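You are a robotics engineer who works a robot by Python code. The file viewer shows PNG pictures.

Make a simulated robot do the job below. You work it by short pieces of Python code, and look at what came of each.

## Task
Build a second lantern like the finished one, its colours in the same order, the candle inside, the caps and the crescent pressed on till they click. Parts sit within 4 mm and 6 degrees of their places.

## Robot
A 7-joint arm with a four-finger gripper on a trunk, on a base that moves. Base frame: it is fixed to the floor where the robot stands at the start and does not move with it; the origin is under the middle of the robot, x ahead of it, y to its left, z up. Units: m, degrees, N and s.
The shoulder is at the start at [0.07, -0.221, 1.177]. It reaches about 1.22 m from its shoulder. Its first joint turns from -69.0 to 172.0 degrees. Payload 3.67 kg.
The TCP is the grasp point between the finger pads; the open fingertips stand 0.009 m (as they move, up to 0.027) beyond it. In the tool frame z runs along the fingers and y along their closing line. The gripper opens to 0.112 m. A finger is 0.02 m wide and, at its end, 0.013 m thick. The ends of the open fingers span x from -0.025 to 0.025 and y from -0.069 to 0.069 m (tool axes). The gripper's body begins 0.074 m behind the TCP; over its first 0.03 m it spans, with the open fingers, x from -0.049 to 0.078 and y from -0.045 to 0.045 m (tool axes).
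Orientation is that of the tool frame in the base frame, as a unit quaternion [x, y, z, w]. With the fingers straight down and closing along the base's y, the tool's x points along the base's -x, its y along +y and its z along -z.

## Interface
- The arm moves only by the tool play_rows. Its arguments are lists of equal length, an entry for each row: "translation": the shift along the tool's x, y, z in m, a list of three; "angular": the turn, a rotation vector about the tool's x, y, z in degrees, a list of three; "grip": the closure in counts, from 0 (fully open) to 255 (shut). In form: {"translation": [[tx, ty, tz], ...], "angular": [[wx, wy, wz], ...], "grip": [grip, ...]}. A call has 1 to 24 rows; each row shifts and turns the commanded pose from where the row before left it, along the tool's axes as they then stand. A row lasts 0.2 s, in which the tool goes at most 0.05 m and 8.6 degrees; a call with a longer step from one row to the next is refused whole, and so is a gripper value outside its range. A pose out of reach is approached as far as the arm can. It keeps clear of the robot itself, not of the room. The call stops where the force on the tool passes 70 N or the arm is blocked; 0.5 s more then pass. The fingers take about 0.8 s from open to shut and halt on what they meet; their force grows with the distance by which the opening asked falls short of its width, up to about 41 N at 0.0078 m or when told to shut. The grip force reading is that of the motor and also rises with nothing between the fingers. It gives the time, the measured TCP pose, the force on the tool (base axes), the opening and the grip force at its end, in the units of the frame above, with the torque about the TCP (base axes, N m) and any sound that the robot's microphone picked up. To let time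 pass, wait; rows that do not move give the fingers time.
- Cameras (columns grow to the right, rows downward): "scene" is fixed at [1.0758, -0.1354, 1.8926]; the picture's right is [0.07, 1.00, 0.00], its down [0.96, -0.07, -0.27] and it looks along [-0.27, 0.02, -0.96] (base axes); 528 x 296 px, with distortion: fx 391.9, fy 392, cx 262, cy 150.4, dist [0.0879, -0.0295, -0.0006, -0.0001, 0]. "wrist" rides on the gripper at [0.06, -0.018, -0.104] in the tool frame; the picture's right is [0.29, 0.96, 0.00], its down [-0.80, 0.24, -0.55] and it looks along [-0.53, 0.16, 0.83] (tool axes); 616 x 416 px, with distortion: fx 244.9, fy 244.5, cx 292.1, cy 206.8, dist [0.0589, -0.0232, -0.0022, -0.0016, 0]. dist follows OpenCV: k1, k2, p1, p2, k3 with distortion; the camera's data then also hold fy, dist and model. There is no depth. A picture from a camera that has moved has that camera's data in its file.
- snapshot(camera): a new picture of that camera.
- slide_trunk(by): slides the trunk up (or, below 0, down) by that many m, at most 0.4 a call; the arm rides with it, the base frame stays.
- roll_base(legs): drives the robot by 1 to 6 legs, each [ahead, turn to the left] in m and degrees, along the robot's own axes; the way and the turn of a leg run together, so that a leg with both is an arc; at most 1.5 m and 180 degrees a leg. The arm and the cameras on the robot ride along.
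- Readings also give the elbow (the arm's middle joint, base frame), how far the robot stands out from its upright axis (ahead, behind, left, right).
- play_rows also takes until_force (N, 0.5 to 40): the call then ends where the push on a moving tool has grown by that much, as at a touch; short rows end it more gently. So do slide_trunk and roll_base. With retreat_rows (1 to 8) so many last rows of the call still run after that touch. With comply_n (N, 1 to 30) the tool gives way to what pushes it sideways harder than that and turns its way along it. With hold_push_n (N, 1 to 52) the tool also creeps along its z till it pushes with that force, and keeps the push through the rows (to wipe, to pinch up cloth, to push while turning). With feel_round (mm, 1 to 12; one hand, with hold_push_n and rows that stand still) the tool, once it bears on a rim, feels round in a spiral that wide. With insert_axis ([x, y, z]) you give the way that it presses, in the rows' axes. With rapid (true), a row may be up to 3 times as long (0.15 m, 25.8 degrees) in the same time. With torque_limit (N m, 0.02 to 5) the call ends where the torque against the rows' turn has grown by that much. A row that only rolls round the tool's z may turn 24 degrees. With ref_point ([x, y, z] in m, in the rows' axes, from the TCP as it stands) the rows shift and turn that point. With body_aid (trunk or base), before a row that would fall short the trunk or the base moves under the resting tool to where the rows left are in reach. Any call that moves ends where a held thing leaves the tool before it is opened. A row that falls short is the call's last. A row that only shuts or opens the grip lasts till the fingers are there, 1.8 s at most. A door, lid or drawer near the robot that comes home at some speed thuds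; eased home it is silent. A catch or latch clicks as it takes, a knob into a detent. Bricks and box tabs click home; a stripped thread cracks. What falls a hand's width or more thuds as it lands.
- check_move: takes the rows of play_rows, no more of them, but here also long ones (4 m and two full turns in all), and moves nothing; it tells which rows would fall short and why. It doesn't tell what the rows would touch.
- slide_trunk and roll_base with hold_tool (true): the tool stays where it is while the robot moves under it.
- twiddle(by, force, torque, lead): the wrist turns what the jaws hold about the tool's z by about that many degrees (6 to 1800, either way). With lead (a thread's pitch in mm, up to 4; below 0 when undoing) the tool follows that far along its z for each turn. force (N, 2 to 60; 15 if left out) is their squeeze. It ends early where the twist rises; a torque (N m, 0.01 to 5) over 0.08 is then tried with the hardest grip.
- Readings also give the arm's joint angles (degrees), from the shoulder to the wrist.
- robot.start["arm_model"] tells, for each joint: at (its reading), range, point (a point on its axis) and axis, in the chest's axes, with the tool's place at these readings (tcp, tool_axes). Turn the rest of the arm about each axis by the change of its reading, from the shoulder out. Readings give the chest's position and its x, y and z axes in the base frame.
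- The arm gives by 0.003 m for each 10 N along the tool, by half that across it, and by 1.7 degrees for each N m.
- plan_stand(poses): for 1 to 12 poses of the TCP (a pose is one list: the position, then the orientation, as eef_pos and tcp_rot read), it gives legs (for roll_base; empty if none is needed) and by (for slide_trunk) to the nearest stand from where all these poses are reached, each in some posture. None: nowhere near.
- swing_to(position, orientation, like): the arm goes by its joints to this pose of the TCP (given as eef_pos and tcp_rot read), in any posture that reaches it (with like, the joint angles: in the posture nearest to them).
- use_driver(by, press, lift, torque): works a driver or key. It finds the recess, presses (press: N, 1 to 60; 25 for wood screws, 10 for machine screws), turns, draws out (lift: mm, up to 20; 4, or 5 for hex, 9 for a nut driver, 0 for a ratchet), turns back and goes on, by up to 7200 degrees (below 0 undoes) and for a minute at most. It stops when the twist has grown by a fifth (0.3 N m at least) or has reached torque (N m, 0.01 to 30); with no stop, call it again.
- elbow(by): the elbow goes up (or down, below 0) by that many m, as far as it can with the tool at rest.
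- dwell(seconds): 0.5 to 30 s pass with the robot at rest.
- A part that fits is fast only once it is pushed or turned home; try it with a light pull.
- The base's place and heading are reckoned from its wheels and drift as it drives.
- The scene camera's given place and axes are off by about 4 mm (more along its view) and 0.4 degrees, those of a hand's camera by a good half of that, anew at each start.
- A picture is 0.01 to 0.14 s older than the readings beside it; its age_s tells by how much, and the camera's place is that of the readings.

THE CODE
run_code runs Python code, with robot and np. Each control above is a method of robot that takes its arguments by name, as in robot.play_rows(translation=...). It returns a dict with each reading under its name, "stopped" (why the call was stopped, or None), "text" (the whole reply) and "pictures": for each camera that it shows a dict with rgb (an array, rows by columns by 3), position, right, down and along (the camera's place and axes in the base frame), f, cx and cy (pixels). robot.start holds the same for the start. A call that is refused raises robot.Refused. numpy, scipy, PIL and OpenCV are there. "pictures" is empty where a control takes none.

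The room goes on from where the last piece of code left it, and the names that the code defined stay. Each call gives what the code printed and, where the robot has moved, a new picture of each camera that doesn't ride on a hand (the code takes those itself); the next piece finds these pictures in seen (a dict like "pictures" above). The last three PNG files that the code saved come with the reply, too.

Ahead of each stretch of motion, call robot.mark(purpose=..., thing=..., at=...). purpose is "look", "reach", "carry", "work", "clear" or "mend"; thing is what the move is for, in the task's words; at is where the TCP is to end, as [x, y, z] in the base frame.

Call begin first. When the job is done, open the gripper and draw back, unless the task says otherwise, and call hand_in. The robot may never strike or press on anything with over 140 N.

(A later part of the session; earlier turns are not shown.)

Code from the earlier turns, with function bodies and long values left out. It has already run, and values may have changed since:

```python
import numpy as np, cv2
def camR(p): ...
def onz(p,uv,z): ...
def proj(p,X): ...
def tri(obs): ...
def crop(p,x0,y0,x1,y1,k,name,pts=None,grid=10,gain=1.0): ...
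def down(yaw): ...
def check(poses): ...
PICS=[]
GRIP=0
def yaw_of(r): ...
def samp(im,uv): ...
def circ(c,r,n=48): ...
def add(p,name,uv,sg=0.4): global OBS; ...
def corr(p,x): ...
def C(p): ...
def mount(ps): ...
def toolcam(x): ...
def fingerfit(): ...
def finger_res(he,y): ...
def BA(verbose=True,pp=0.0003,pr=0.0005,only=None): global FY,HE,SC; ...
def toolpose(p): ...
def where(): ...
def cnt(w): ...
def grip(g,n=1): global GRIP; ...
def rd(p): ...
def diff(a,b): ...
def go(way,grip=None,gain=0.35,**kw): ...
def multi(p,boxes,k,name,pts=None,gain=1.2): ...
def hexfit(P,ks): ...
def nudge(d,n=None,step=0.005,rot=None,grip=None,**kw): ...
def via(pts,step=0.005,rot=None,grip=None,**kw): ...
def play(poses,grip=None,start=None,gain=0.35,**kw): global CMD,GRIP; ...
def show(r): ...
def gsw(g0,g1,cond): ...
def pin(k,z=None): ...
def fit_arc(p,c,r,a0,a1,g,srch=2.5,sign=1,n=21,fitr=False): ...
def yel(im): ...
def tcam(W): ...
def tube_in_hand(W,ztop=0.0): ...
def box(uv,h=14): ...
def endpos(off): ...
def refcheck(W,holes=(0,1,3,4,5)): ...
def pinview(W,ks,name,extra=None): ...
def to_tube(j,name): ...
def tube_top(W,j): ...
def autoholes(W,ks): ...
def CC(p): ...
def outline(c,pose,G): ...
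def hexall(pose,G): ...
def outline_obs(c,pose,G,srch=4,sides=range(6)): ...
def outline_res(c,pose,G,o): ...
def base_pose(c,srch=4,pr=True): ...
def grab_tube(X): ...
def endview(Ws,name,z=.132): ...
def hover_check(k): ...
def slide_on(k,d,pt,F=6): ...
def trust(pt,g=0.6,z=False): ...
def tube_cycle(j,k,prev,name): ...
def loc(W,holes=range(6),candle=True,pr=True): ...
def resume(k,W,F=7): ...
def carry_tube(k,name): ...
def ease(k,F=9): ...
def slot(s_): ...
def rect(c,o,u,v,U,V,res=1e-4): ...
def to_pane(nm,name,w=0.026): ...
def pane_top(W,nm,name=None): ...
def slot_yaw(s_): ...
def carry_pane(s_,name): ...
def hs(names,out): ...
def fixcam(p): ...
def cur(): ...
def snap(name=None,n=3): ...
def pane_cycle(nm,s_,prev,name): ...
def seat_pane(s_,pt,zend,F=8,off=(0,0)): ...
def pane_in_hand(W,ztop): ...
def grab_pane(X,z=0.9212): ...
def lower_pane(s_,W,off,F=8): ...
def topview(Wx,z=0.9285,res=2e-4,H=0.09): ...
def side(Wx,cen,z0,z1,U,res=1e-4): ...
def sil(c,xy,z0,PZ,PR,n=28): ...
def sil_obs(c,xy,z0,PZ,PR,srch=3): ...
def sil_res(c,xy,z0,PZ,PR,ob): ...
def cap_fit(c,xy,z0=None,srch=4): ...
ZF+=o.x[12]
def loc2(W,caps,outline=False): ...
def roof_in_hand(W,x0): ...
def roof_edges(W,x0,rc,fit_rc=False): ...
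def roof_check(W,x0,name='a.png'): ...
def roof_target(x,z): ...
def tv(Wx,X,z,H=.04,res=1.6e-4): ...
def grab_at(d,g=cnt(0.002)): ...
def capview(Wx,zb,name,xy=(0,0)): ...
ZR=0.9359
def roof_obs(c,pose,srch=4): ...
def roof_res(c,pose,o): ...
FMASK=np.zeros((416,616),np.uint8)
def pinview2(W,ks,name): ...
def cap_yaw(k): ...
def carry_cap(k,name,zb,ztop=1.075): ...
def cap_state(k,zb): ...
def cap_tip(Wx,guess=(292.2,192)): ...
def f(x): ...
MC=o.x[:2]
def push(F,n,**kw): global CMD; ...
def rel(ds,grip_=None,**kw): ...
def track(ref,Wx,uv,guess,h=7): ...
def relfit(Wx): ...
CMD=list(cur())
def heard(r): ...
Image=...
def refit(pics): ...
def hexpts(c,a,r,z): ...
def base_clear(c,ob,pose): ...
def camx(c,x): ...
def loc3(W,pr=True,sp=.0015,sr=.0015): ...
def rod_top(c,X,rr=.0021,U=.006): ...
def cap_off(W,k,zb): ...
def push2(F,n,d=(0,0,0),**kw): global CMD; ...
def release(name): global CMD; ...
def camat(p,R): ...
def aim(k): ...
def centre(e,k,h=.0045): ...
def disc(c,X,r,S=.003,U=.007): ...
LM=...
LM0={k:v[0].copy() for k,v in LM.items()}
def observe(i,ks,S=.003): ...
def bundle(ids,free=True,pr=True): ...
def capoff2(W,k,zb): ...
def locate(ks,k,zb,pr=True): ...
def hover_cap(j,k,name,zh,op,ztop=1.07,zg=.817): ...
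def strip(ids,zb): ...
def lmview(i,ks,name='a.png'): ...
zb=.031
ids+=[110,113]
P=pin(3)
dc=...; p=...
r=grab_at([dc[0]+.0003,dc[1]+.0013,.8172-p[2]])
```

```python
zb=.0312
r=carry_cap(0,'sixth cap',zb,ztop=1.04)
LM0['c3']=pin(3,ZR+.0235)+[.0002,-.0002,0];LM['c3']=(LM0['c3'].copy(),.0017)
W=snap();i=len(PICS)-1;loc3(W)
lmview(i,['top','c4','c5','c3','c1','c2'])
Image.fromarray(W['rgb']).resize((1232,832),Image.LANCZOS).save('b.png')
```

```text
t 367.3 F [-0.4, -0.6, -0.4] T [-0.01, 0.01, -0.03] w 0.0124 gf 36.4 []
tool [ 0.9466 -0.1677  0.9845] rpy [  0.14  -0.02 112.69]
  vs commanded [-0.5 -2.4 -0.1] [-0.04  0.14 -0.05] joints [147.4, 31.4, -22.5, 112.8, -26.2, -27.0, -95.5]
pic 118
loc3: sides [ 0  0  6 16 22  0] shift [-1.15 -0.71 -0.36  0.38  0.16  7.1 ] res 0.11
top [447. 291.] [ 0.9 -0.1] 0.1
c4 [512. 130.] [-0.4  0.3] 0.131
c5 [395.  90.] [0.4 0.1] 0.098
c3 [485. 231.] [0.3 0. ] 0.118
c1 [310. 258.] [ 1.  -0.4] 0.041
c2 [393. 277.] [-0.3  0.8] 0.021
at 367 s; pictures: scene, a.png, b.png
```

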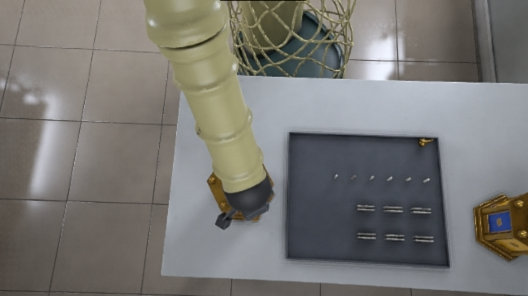

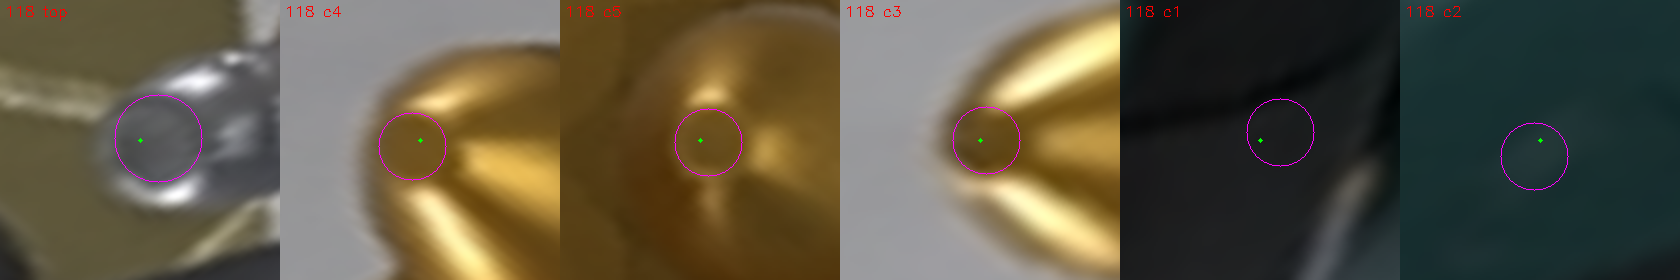

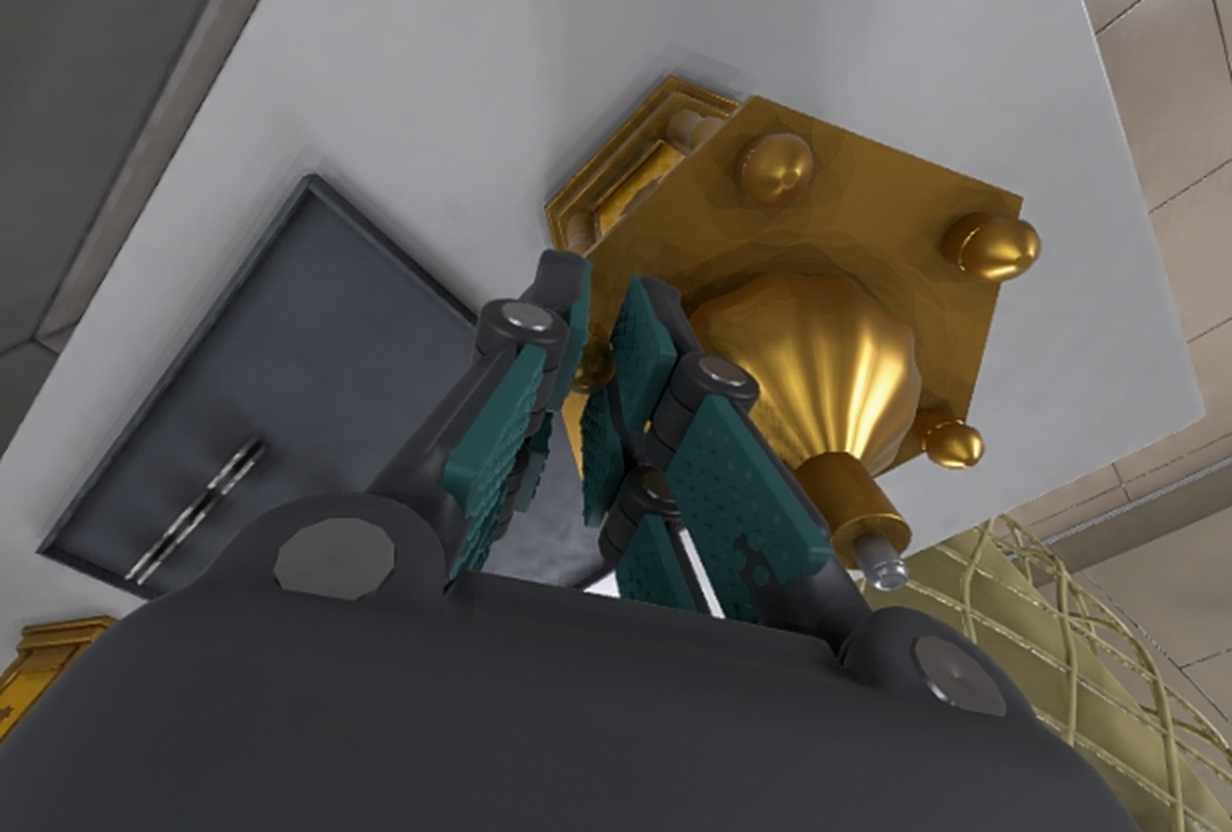

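```python
observe(118,['top','c4','c5','c3'])
loc3(PICS[115],False);observe(115,['top','c4','r0','c3'])
ids+=[115,118];bundle(ids)
e=capoff2(PICS[118],0,zb);print('r0',np.round((LM['r0'][0]-pin(0))*1e3,2))
```

```text
{'c1': [1.0, 0.1, 0.1], 'c2': [-0.1, 0.2, 0.0], 'c3': [0.4, -0.3, 0.0], 'c4': [-0.0, -0.0, -0.0], 'c5': [-0.5, 0.0, 0.2], 'r0': [0.4, -0.3, -0.0], 'r1': [0.3, 0.5, 0.1], 'r2': [0.1, 0.0, 0.0], 'r3': [0.3, 0.2, -0.2], 'top': [0.0, -0.3, 0.2]}
68 shift [-0.6 -0.2 -0.2 -3.1 -0.7  0.7] res {'top': [0.4, 0.0], 'r1': [-0.2, 0.1], 'r2': [0.0, 0.1], 'r3': [-0.0, 0.2]}
87 shift [ 1.   0.9  0.1 -0.5  1.   6. ] res {'top': [-0.1, 0.4], 'c4': [-0.2, -0.5], 'r1': [0.1, -0.2], 'r2': [0.2, -0.4], 'r3': [0.4, 0.3]}
90 shift [0.3 0.3 0.5 0.1 0.1 7.2] res {'top': [0.0, 0.0], 'c4': [-0.0, -0.1], 'r2': [-0.1, -0.1]}
93 shift [ 0.7  0.3 -1.4 -1.3  0.2  6.9] res {'top': [0.1, 0.0], 'c4': [-0.0, -0.0], 'r2': [-0.1, 0.0], 'c1': [0.0, -0.1]}
98 shift [-0.2  0.4  0.8  0.1  0.5  7. ] res {'top': [-0.3, 0.0], 'c4': [0.3, 0.0], 'r2': [0.1, 0.0], 'r3': [-0.0, -0.7]}
99 shift [-0.8 -0.5 -0.6 -0.4 -1.2  6.3] res {'top': [0.2, 0.1], 'c4': [0.0, 0.2], 'r2': [-0.4, -0.0], 'r3': [0.1, -0.2]}
101 shift [-1.2 -0.6  0.3  0.2  0.4  6.8] res {'top': [-0.2, -0.6], 'c4': [0.3, 0.5], 'r2': [-0.1, 0.2], 'r3': [0.1, -0.4], 'c5': [-0.5, 0.5]}
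108 shift [ 0.   1.  -0.3  0.4 -0.5  2.3] res {'top': [-0.0, -0.2], 'c5': [0.2, -0.0], 'r3': [0.1, 0.2]}
110 shift [-1.1  0.  -0.7 -0.2 -1.5  1.2] res {'top': [0.1, -0.1], 'c5': [0.0, -0.2], 'r3': [-0.1, 0.2], 'c2': [-0.0, -0.0]}
113 shift [-1.1  0.2 -0.4  0.6 -0.5  9.9] res {'top': [0.1, 0.0], 'c4': [-0.1, -0.2], 'r0': [-0.1, -0.0]}
115 shift [-1.2  0.3 -0.6  0.9  0.5  7.4] res {'top': [0.0, -0.2], 'c4': [-0.0, -0.2], 'r0': [0.1, 0.1], 'c3': [-0.0, 0.2]}
118 shift [-0.9 -0.7 -0.8  1.3 -1.7  8.8] res {'top': [0.1, 0.5], 'c4': [-0.1, -0.5], 'c5': [0.2, 0.0], 'c3': [0.0, -0.2]}
cap end - rod xy [ 0.18 -1.85] above roof 18.2
r0 [ 0.79 -0.08 -0.01]
at 367 s; pictures: none, as the robot has not moved
```

```python
P=pin(0);robot.mark(purpose='work',thing='sixth cap',at=[P[0],P[1],ZR+zb])
r=push2(15,13,(.0005,.0016))
W,e=locate(['top','c4','c5','c3'],0,zb);strip((117,len(PICS)-1),zb)
```

```text
t 370.1 F [-0.8, -0.6, 14.2] T [-0.03, 0.04, 0.0] w 0.0124 gf 36.3 ['mean force: [-1.16, 0.17, 10.12]', 'heard: snap']
tool [ 0.947  -0.1653  0.967 ] rpy [  0.14   0.1  112.8 ]
pic 119
119 shift [-0.5 -0.7  1.2 -1.8  1.2  7.8] res {'top': [-0.3, -0.2], 'c4': [0.7, -0.1], 'c5': [-0.2, 0.3], 'c3': [0.2, 0.3]}
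cap end - rod xy [-0.19  0.12] above roof -1.4
at 370 s; pictures: scene, a.png
```

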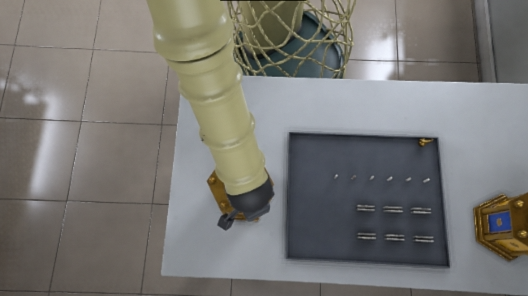

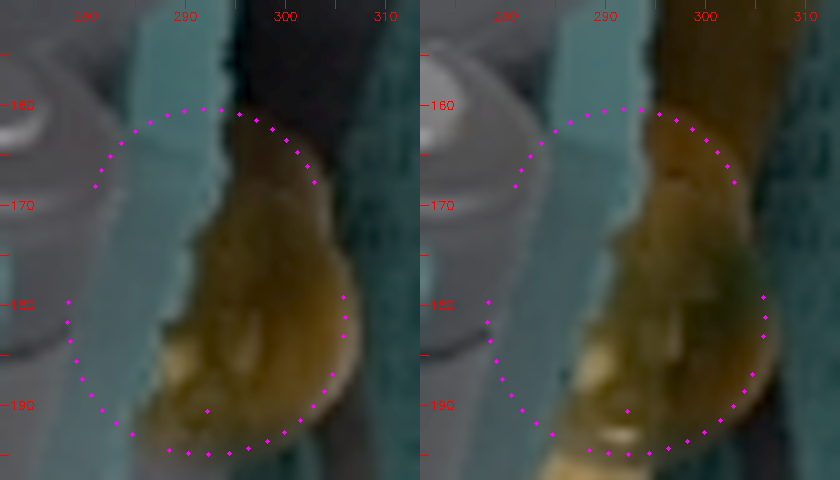

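```python
r=rel([(-.0001,0,.004),(0,0,.0025),(0,0,0),(0,0,0)],gain=0)
if 'pop' not in heard(r) and r['mean force'][2]<-.8:
    r=release('sixth cap');Wr=snap()
c=C(PICS[94]);u=np.array([np.cos(np.radians(171)),np.sin(np.radians(171)),0])
im=rect(c,np.array([MC[0]-.0012,MC[1],1.04]),u,np.array([0,0,-1.]),.03,.035,1e-4);Image.fromarray(im).save('a.png')
X=np.array([.785,.332,.81]);cand=[]
for i,P_ in enumerate(PICS):
    if P_['f']>300: continue
    c=C(P_);d=(X-c['position'])@camR(c)
    if d[2]>.03 and abs(d[0]/d[2])<1.25 and abs(d[1]/d[2])<.8:
        q=proj(c,X)
        if 10<q[0]<606 and 10<q[1]<406 and not FMASK[int(q[1]),int(q[0])]: cand.append((round(d[2],3),i,np.round(q).tolist(),np.round(c['position'],3).tolist()))
cand.sort();print(*cand[:12],sep='\n')
ims=[]
for _,i,q,_2 in cand[:6]:
    crop(PICS[i],*box(np.array(q),40),5,'t.bmp',gain=1.3);ims.append(np.array(Image.open('t.bmp')))
Image.fromarray(np.vstack([np.hstack(ims[:3]),np.hstack(ims[3:6])])).save('b.png')
```

```text
t 371.0 F [-0.6, 1.9, -1.4] T [0.02, -0.01, -0.01] w 0.0124 gf 36.5 ['mean force: [-1.6, 1.99, -1.0]']
tool [ 0.947  -0.1653  0.967 ] rpy [  0.17   0.01 112.78]
  vs commanded [-0.4 -1.2 -6.5] [-0.07  0.14  0.04] joints [145.3, 31.8, -21.9, 112.4, -26.5, -25.4, -95.0]
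t 372.5 F [0.6, -0.6, 0.1] T [0.01, -0.02, -0.01] w 0.0192 gf 0.1 []
tool [ 0.9456 -0.165   0.9956] rpy [  0.08  -0.03 112.77]
  vs commanded [-1.9 -0.9  0.1] [0.   0.07 0.03] joints [148.5, 31.1, -22.5, 112.9, -26.3, -27.9, -95.2]
pic 120
(np.float64(0.197), 23, [451.0, 18.0], [0.819, 0.211, 1.055])
(np.float64(0.208), 19, [500.0, 43.0], [0.811, 0.162, 1.057])
(np.float64(0.215), 15, [550.0, 61.0], [0.804, 0.112, 1.056])
(np.float64(0.225), 8, [589.0, 77.0], [0.802, 0.065, 1.059])
(np.float64(0.257), 52, [467.0, 199.0], [0.987, 0.228, 1.026])
(np.float64(0.268), 56, [529.0, 219.0], [1.062, 0.218, 1.025])
(np.float64(0.279), 51, [454.0, 186.0], [0.988, 0.23, 1.054])
(np.float64(0.291), 55, [509.0, 201.0], [1.06, 0.222, 1.055])
(np.float64(0.295), 44, [425.0, 254.0], [0.978, 0.152, 1.024])
(np.float64(0.307), 48, [481.0, 265.0], [1.053, 0.146, 1.026])
(np.float64(0.316), 43, [416.0, 235.0], [0.975, 0.156, 1.053])
(np.float64(0.329), 47, [464.0, 249.0], [1.049, 0.147, 1.053])
at 373 s; pictures: scene, a.png, b.png
```

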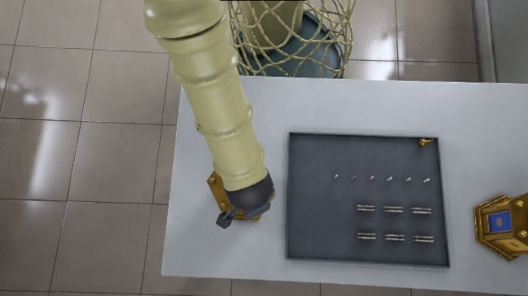

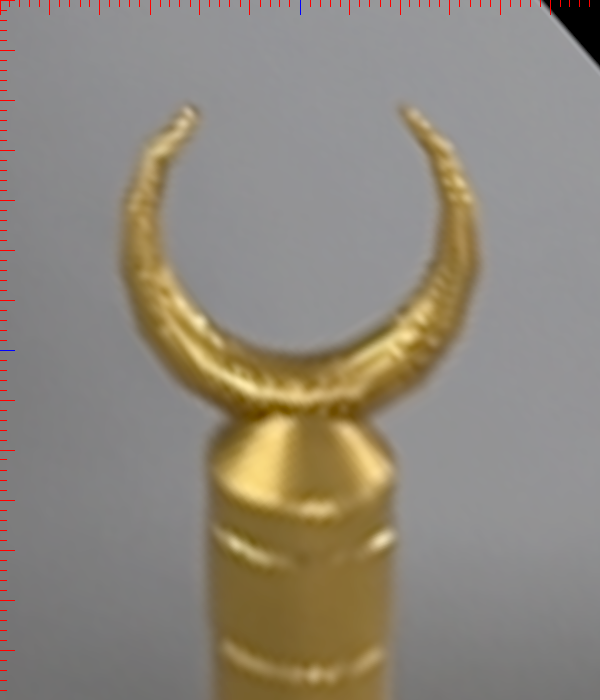

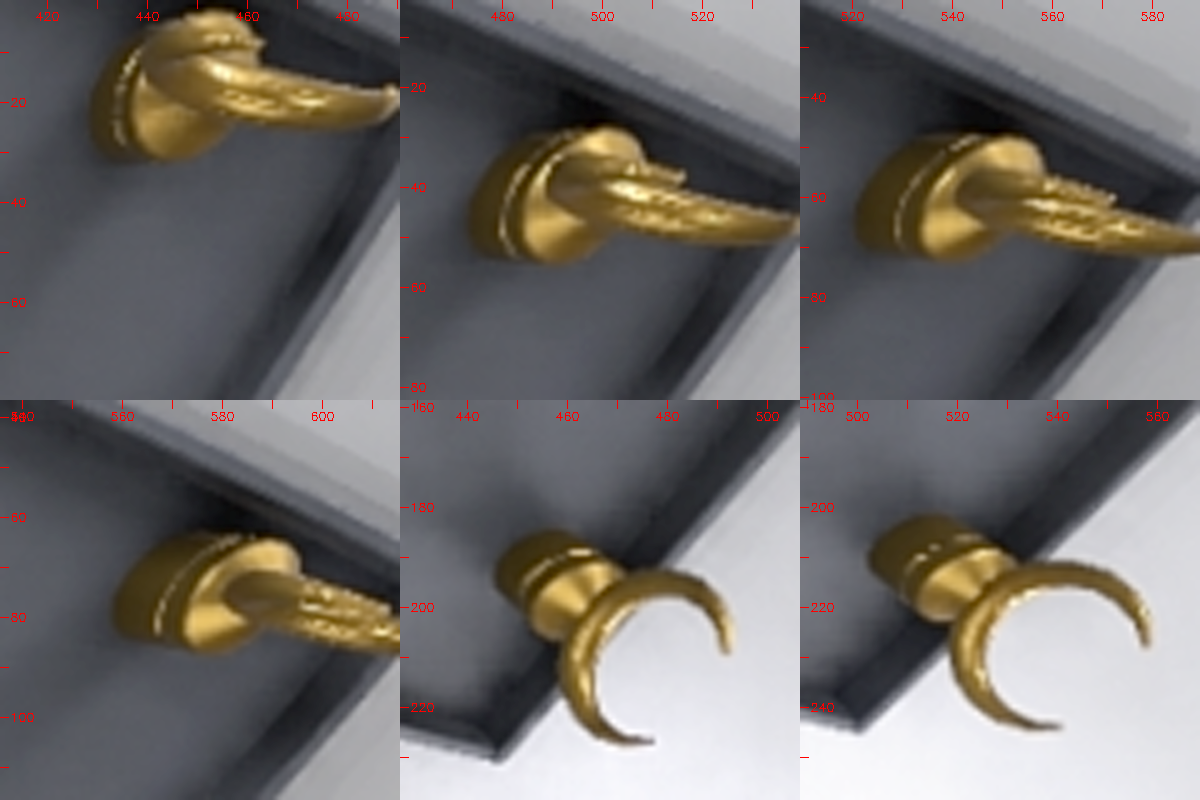

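```python
TP={52:[(477,226.8),(492,209)],56:[(540.5,243.7),(558,227.5)],23:[(451.5,8.3),(478,19)],19:[(516,38),(540,47.5)]}
for i in (52,56):
    T=onz(C(PICS[i]),np.array(TP[i],float),ZF+.0514);d=T[1]-T[0];print(i,np.round(T.mean(0),4),round(np.degrees(np.arctan2(d[1],d[0]))%180,1),round(np.linalg.norm(d)*1e3,1))
def moonpts(xy,az,z0,n=14):
    u=np.array([np.cos(np.radians(az)),np.sin(np.radians(az)),0]);a=np.radians(np.linspace(-137,137,n))
    return np.array([xy[0],xy[1],z0+.0397])+.0157*(np.sin(a)[:,None]*u-np.cos(a)[:,None]*[0,0,1])
ims=[]
for i in (23,19,15,52,56,94):
    c=C(PICS[i]);xy,az,z0=((.7855,.332),95,ZF) if i!=94 else ((MC[0]-.0012,MC[1]),171,1.0126)
    pts=proj(c,np.vstack([moonpts(xy,az,z0),circ([*xy,z0],.009,16),circ([*xy,z0+.0155],.0095,16)]));q=proj(c,[*xy,z0+.028])
    crop(PICS[i],*box(q,42),6,'t.bmp',gain=1.3,pts=pts);ims.append(np.array(Image.open('t.bmp')))
Image.fromarray(np.vstack([np.hstack(ims[:3]),np.hstack(ims[3:6])])).save('b.png')
im=rect(C(PICS[23]),np.array([.7855,.332,.794]),np.array([1,0,0]),np.array([0,1,0]),.05,.05,1.2e-4);Image.fromarray(im).save('a.png')
```

```text
52 [0.7818 0.3361 0.8363] 86.8 21.4
56 [0.7866 0.3327 0.8363] 85.3 21.1
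at 373 s; pictures: b.png, a.png
```

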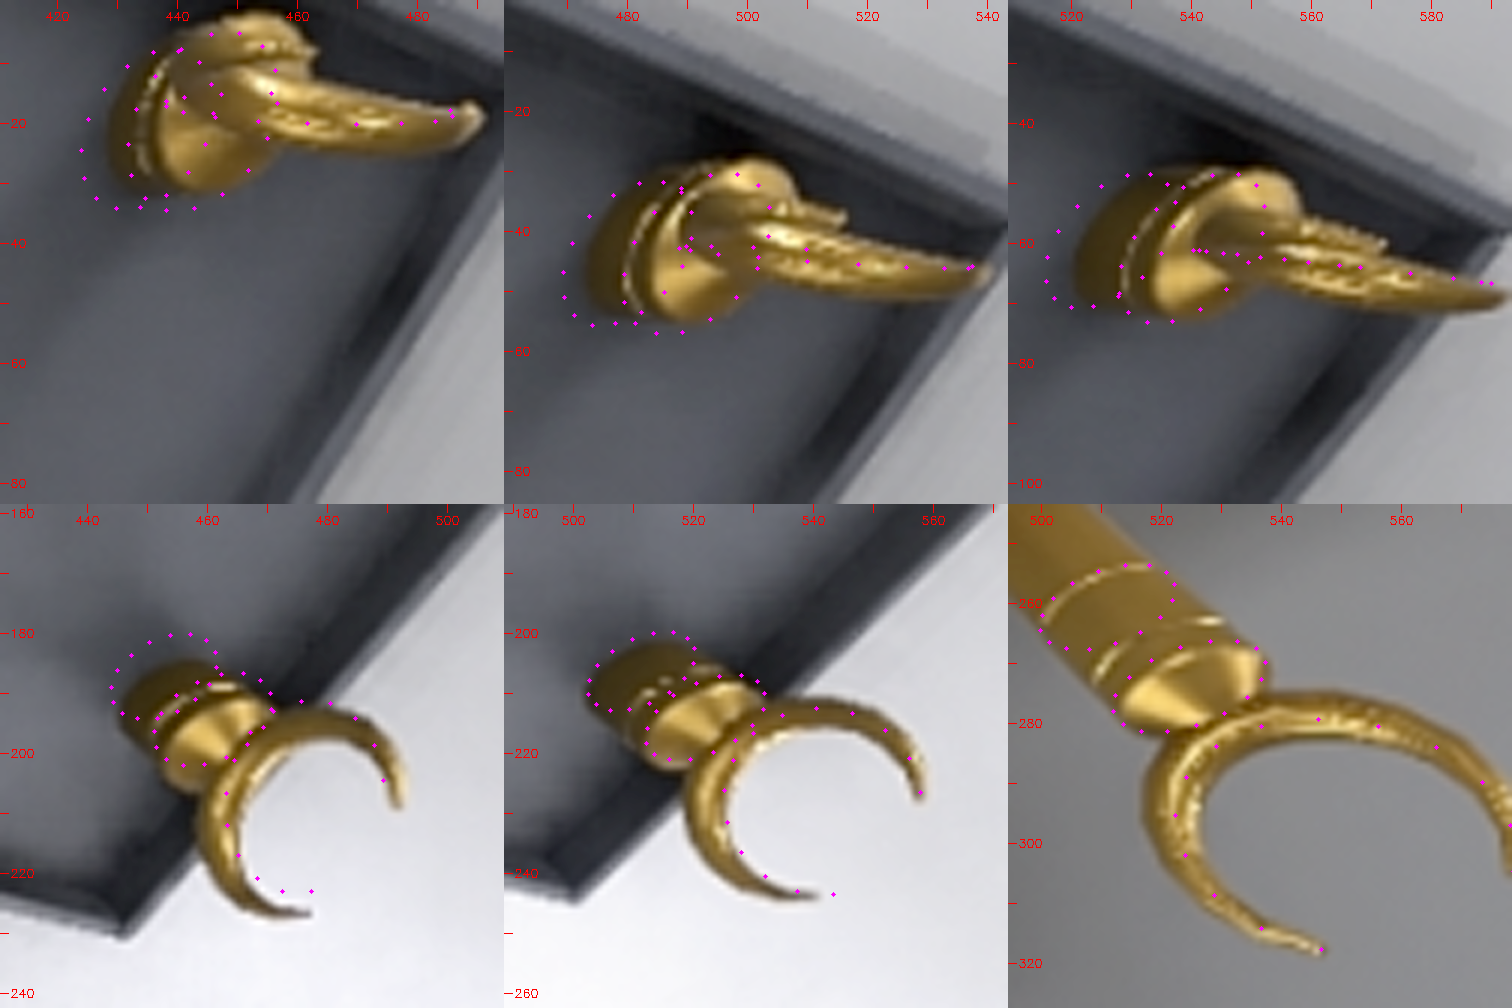

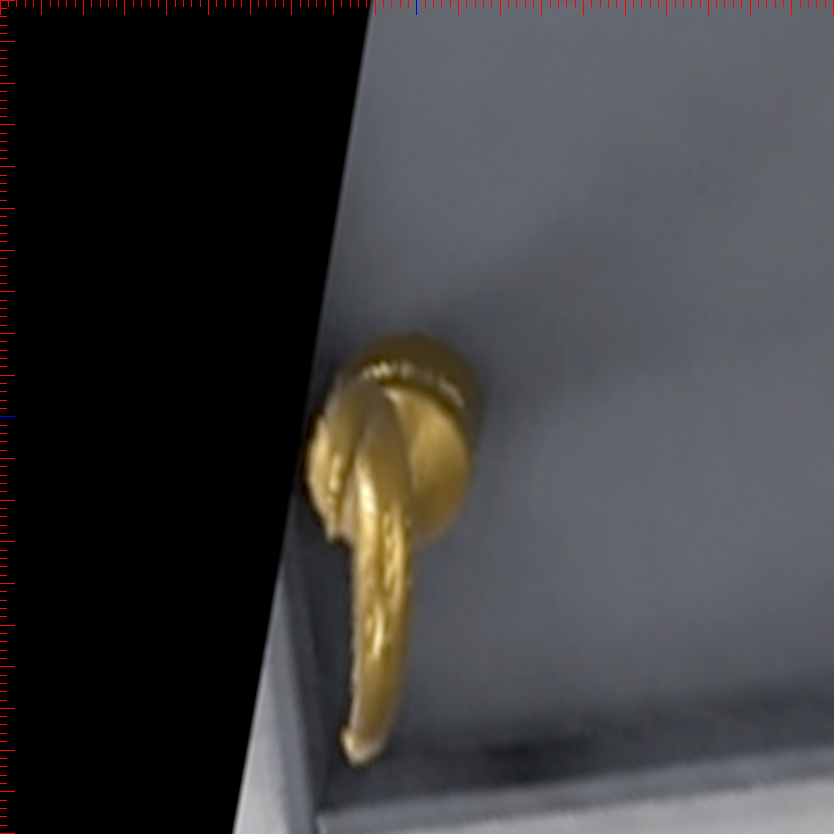

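```python
A_,r1=tri([(C(PICS[i]),np.array(uv,float)) for i,uv in((52,(492,209)),(56,(558,227.5)),(23,(462.5,8)),(19,(516,38)),(15,(572,60)))])
B_,r2=tri([(C(PICS[i]),np.array(uv,float)) for i,uv in((52,(477,226.8)),(56,(540.5,243.7)),(23,(490,19)),(19,(540,47)),(15,(592,69)))])
d=B_-A_;az=np.degrees(np.arctan2(d[1],d[0]));cc=(A_+B_)/2;print(A_,B_,az,cc,r1,r2)
if not(80<az<92 and np.hypot(cc[0]-.785,cc[1]-.334)<.004): az=86;cc=np.array([.7845,.3345,.836])
Y=down(az);robot.mark(purpose='reach',thing='crescent',at=[cc[0],cc[1],.823]);x,y,z=CMD[0]
r=go([((x,y,1.03),CMD[1],0.03),((cc[0]+.015,cc[1]-.05,1.02),Y,0.09),((cc[0],cc[1],.915),Y,0.02),((cc[0],cc[1],.872),Y)],grip=gsw(GRIP,cnt(.028),lambda p:p[1]>-.05))
W=snap();c=C(W);p,R=toolpose(W)
Image.fromarray(W['rgb']).resize((1232,832),Image.LANCZOS).save('b.png')
pts=proj(c,np.vstack([moonpts(cc,az,ZF),circ([cc[0],cc[1],ZF],.009,16),circ([cc[0],cc[1],ZF+.0155],.0095,16)]));q=proj(c,[cc[0],cc[1],ZF+.028])
crop(W,*box(q,40),12,'a.png',gain=1.3,pts=pts,grid=5)
```

```text
[0.7828 0.3241 0.8361] [0.785  0.3451 0.8366] 83.92042903645022 [0.7839 0.3346 0.8363] [array([-0.9, -1.5]), array([1.1, 1.8]), array([-0.3,  1.1]), array([ 0.5, -0.1]), array([-0.6, -0.9])] [array([-1.4, -1.5]), array([1.1, 1.8]), array([-1.3,  0.4]), array([0.4, 0.2]), array([ 0.7, -0.9])]
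t 377.2 F [0.0, -0.6, 0.3] T [-0.04, -0.03, 0.0] w 0.0281 gf 0.1 []
tool [0.785  0.3328 0.8703] rpy [ 0.01  0.18 83.94]
  vs commanded [ 1.1 -1.9 -1.7] [-0.17  0.03  0.02] joints [125.8, -14.0, 6.9, 106.7, 7.4, -18.2, -45.6]
pic 121
at 377 s; pictures: scene, b.png, a.png
```

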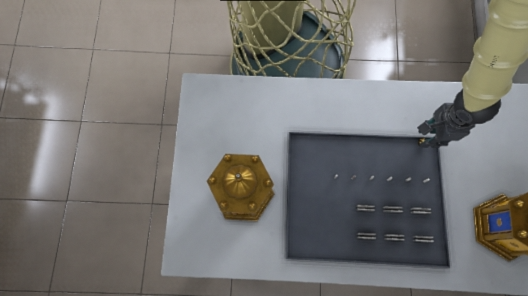

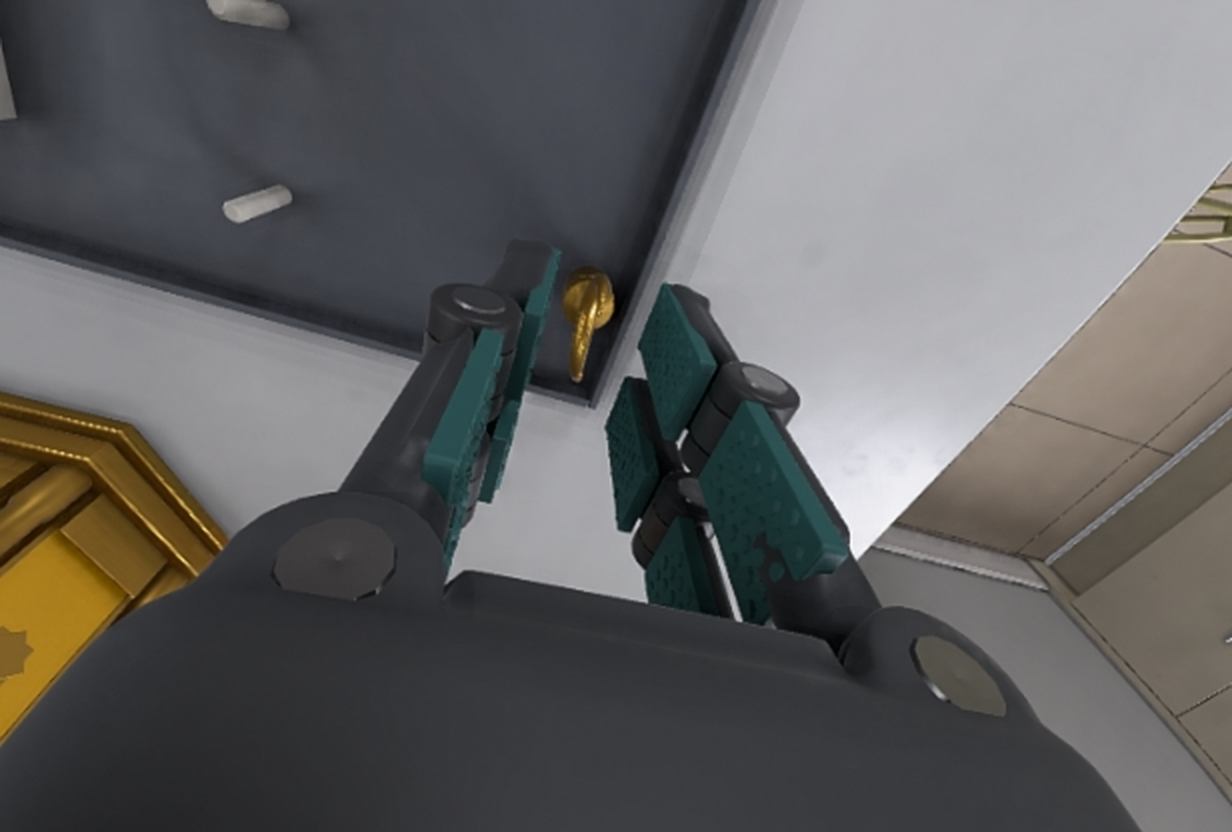

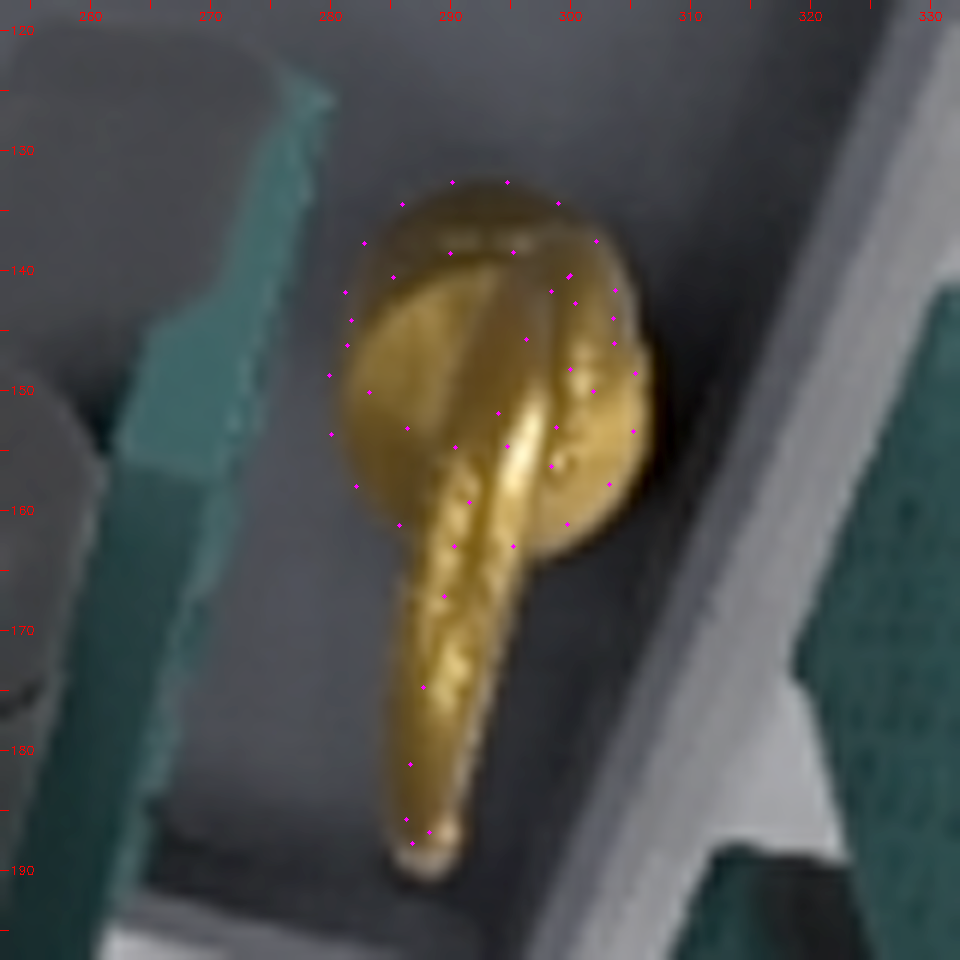

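```python
dc=np.array([.7829,.3354])-p[:2];dz=.8235-p[2]
r=rel([(dc[0],dc[1]+.0005,dz*.2),(0,0,dz*.3),(0,0,dz*.28),(0,0,dz*.15),(0,0,dz*.07)],gain=0,until_force=4)
W=snap();c=C(W);p,R=toolpose(W);print(p)
def crview(W,zb,name,az=0,xy=(0,0)):
    tc=tcam(W);M=moonpts((0,0),az,0)*[1,1,-1]+[*xy,zb]
    pts=proj(tc,np.vstack([M,circ([*xy,zb],.009,24),circ([*xy,zb-.0155],.0095,24)]))
    crop(W,255,140,335,250,10,name,gain=1.4,pts=pts,grid=5)
crview(W,p[2]-ZF,'a.png')
```

```text
t 379.7 F [-0.5, 0.5, 1.0] T [0.01, 0.01, 0.01] w 0.0281 gf 0.0 []
tool [0.7847 0.3374 0.8222] rpy [-0.02  0.12 83.92]
  vs commanded [ 2.8 -0.  -2.7] [-0.1  -0.02  0.  ] joints [120.8, -14.7, 6.3, 104.2, 7.2, -15.8, -45.0]
pic 122
[0.7847 0.3374 0.8222]
at 380 s; pictures: scene, a.png
```

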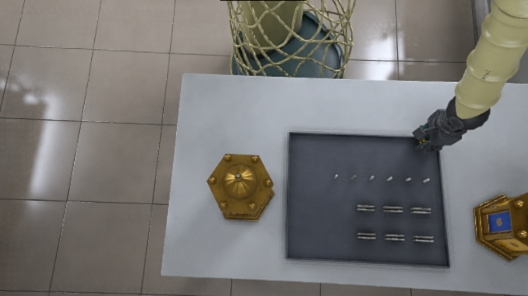

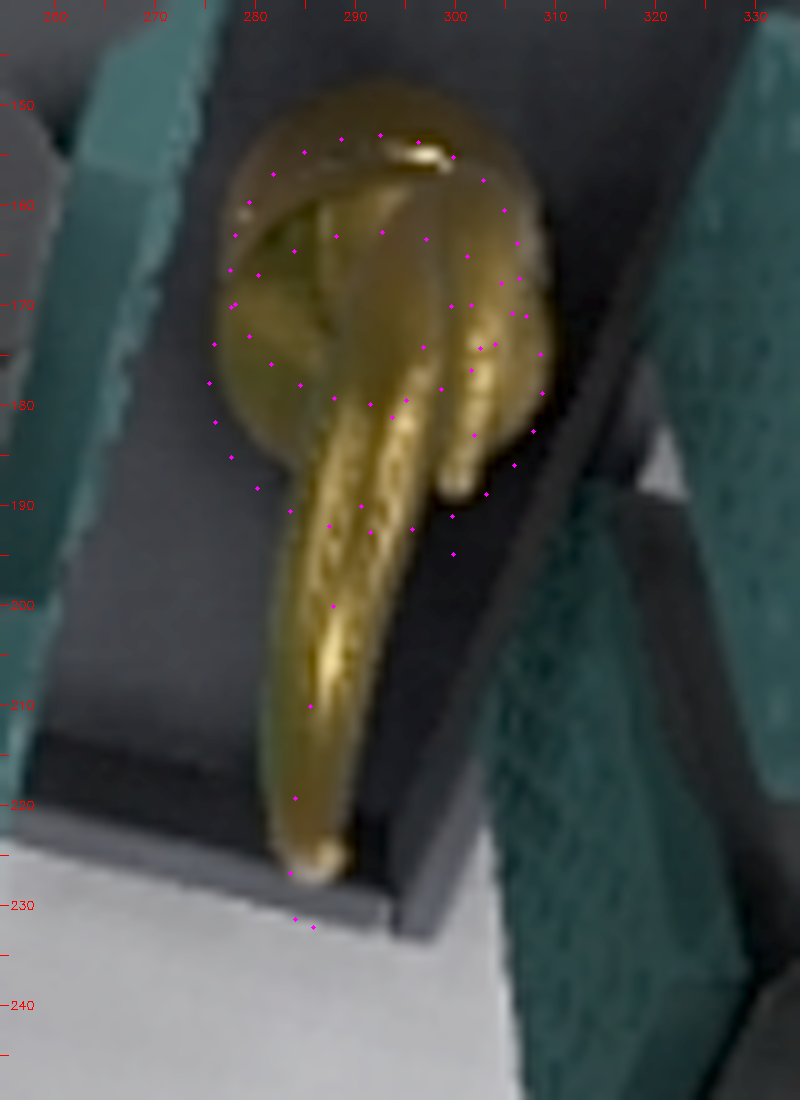

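```python
r=rel([(.0002,-.0022,-.0003),(0,0,-.001)],gain=0,until_force=3)
W=snap();c=C(W);p,R=toolpose(W);print(p);crview(W,.038,'a.png')
```

```text
t 380.5 F [-0.1, -0.4, 0.5] T [0.01, -0.02, 0.01] w 0.0281 gf 0.0 []
tool [0.7824 0.335  0.8236] rpy [ 0.02  0.09 83.93]
  vs commanded [ 0.3 -0.3  0. ] [-0.06  0.02  0.01] joints [121.0, -14.5, 6.3, 104.6, 7.1, -15.5, -45.1]
pic 123
[0.7824 0.335  0.8236]
at 381 s; pictures: scene, a.png
```

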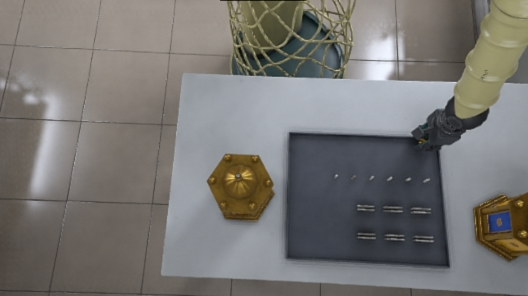

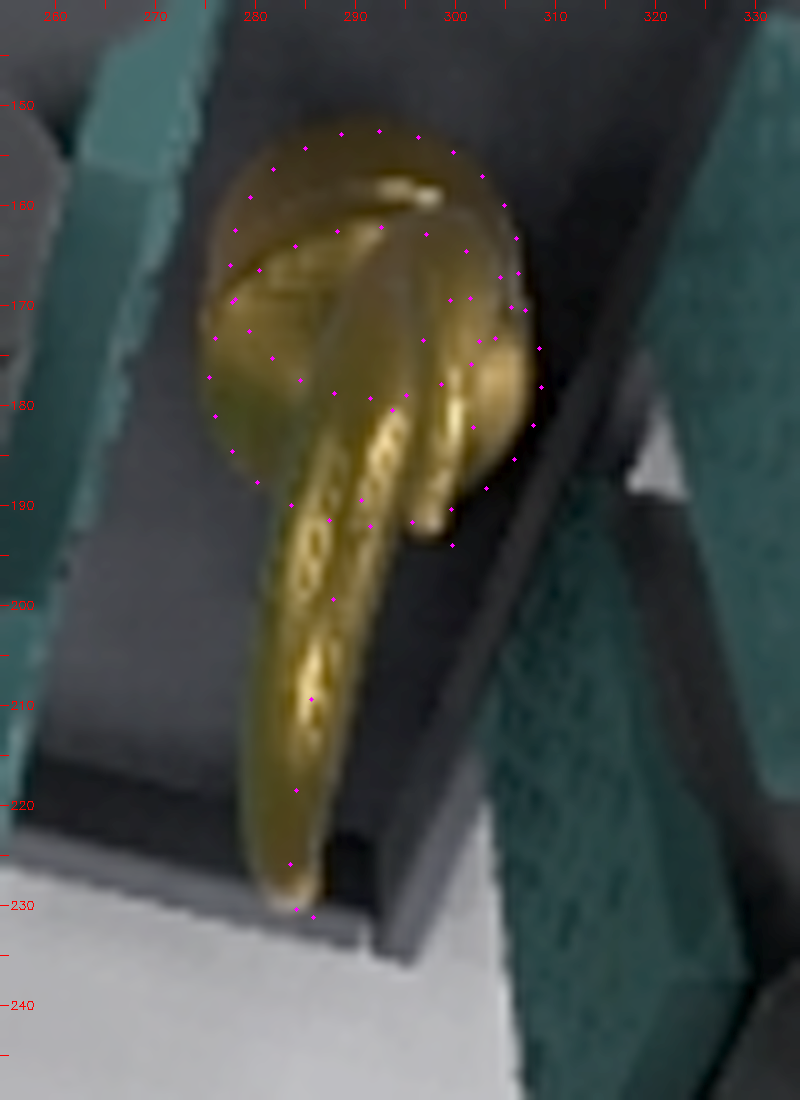

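```python
r=rel([(.0008,-.0002,-.0003),(0,0,0),(0,0,0)],[GRIP,GRIP,cnt(.004)],gain=0)
W=snap();c=C(W);p,R=toolpose(W);print(p);crview(W,.0383,'a.png')
```

```text
t 381.4 F [-0.3, -1.1, 0.2] T [-0.01, -0.01, 0.0] w 0.0152 gf 41.0 ['mean force: [0.04, -0.06, 0.14]']
tool [0.7838 0.3344 0.8218] rpy [ 0.09  0.18 83.89]
  vs commanded [ 0.9 -0.7 -1.5] [-0.14  0.1  -0.03] joints [120.9, -14.5, 6.3, 104.5, 7.0, -15.5, -45.1]
pic 124
[0.7838 0.3344 0.8218]
at 381 s; pictures: scene, a.png
```

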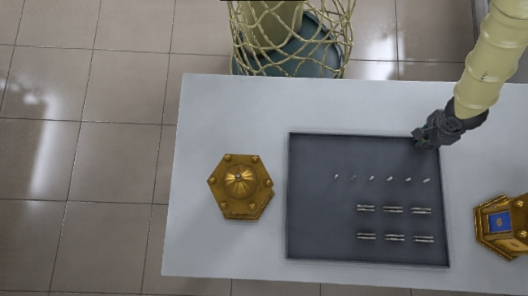

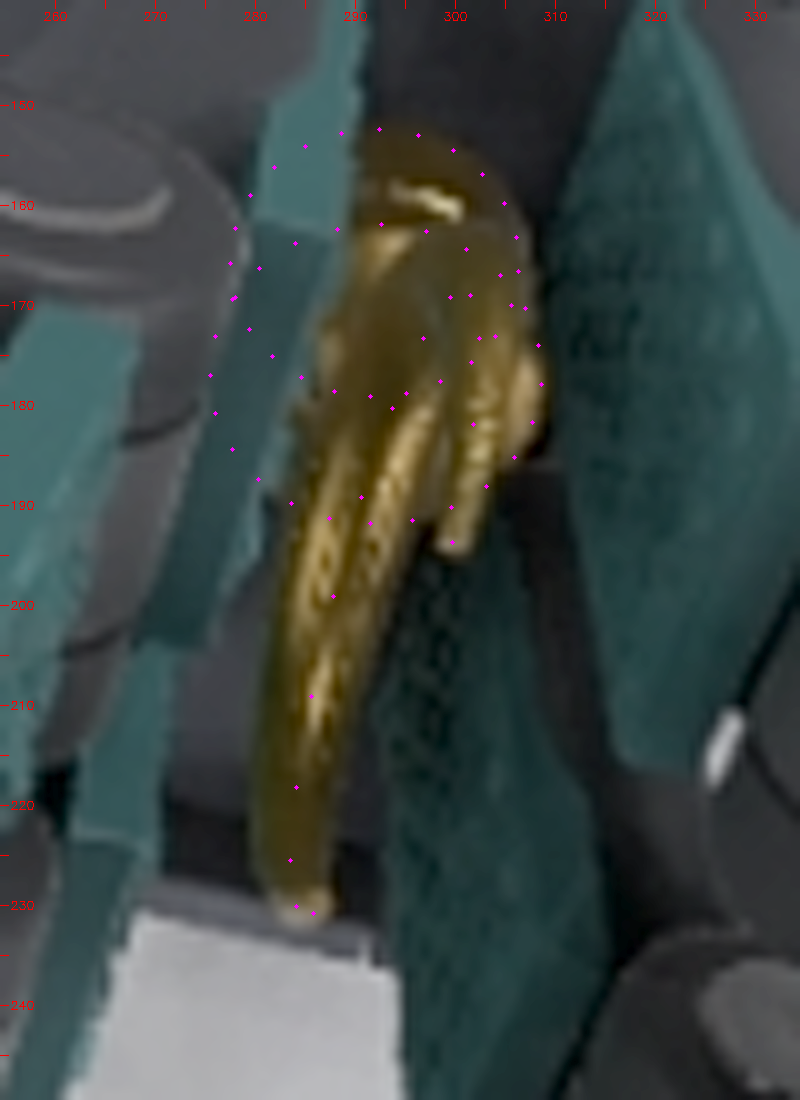

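```python
zb=.0383;TOP=LM['top'][0].copy();ZS=ZR+.0767
robot.mark(purpose='carry',thing='crescent',at=[TOP[0],TOP[1],ZS+zb])
x,y,z=CMD[0];Y=down(22.3)
r=go([((x,y,z+.035),CMD[1],0.01),((x+.005,y-.04,1.10),None,0.12),((TOP[0],TOP[1],1.10),Y,0.02),((TOP[0],TOP[1],TOP[2]+zb+.008),Y)])
LM0['c0']=pin(0,ZR+.0235)+[.0003,0,0];LM['c0']=(LM0['c0'].copy(),.0017)
W=snap();i=len(PICS)-1;loc3(W)
lmview(i,['c0','c1','c2','c3','c4','c5'])
Image.fromarray(W['rgb']).resize((1232,832),Image.LANCZOS).save('b.png');crview(W,zb,'c.png')
```

```text
t 386.7 F [-0.1, -0.2, -0.5] T [0.02, 0.01, 0.0] w 0.0152 gf 40.8 []
tool [ 0.8868 -0.1935  1.0679] rpy [-0.12  0.03 22.28]
  vs commanded [ 1.1 -2.1 -1.6] [-0.12 -0.02 -0.02] joints [152.3, 15.2, -36.3, 121.4, 10.6, -27.9, -40.3]
pic 125
loc3: sides [ 0 16 22  4 22  5] shift [-0.69  1.22 -0.52 -0.35 -0.2   6.17] res 0.12
c0 [276. 197.] [-0.5  2.7] 0.04
c1 [343. 184.] [-2.3  0. ] 0.025
c2 [377. 113.] [ 0.7 -0.5] 0.054
c3 [325.  38.] [-0.3  0.1] 0.097
c4 [234.  64.] [-0.5  0.1] 0.082
c5 [222. 149.] [ 1.  -0.2] 0.186
at 387 s; pictures: scene, a.png, b.png, c.png
```

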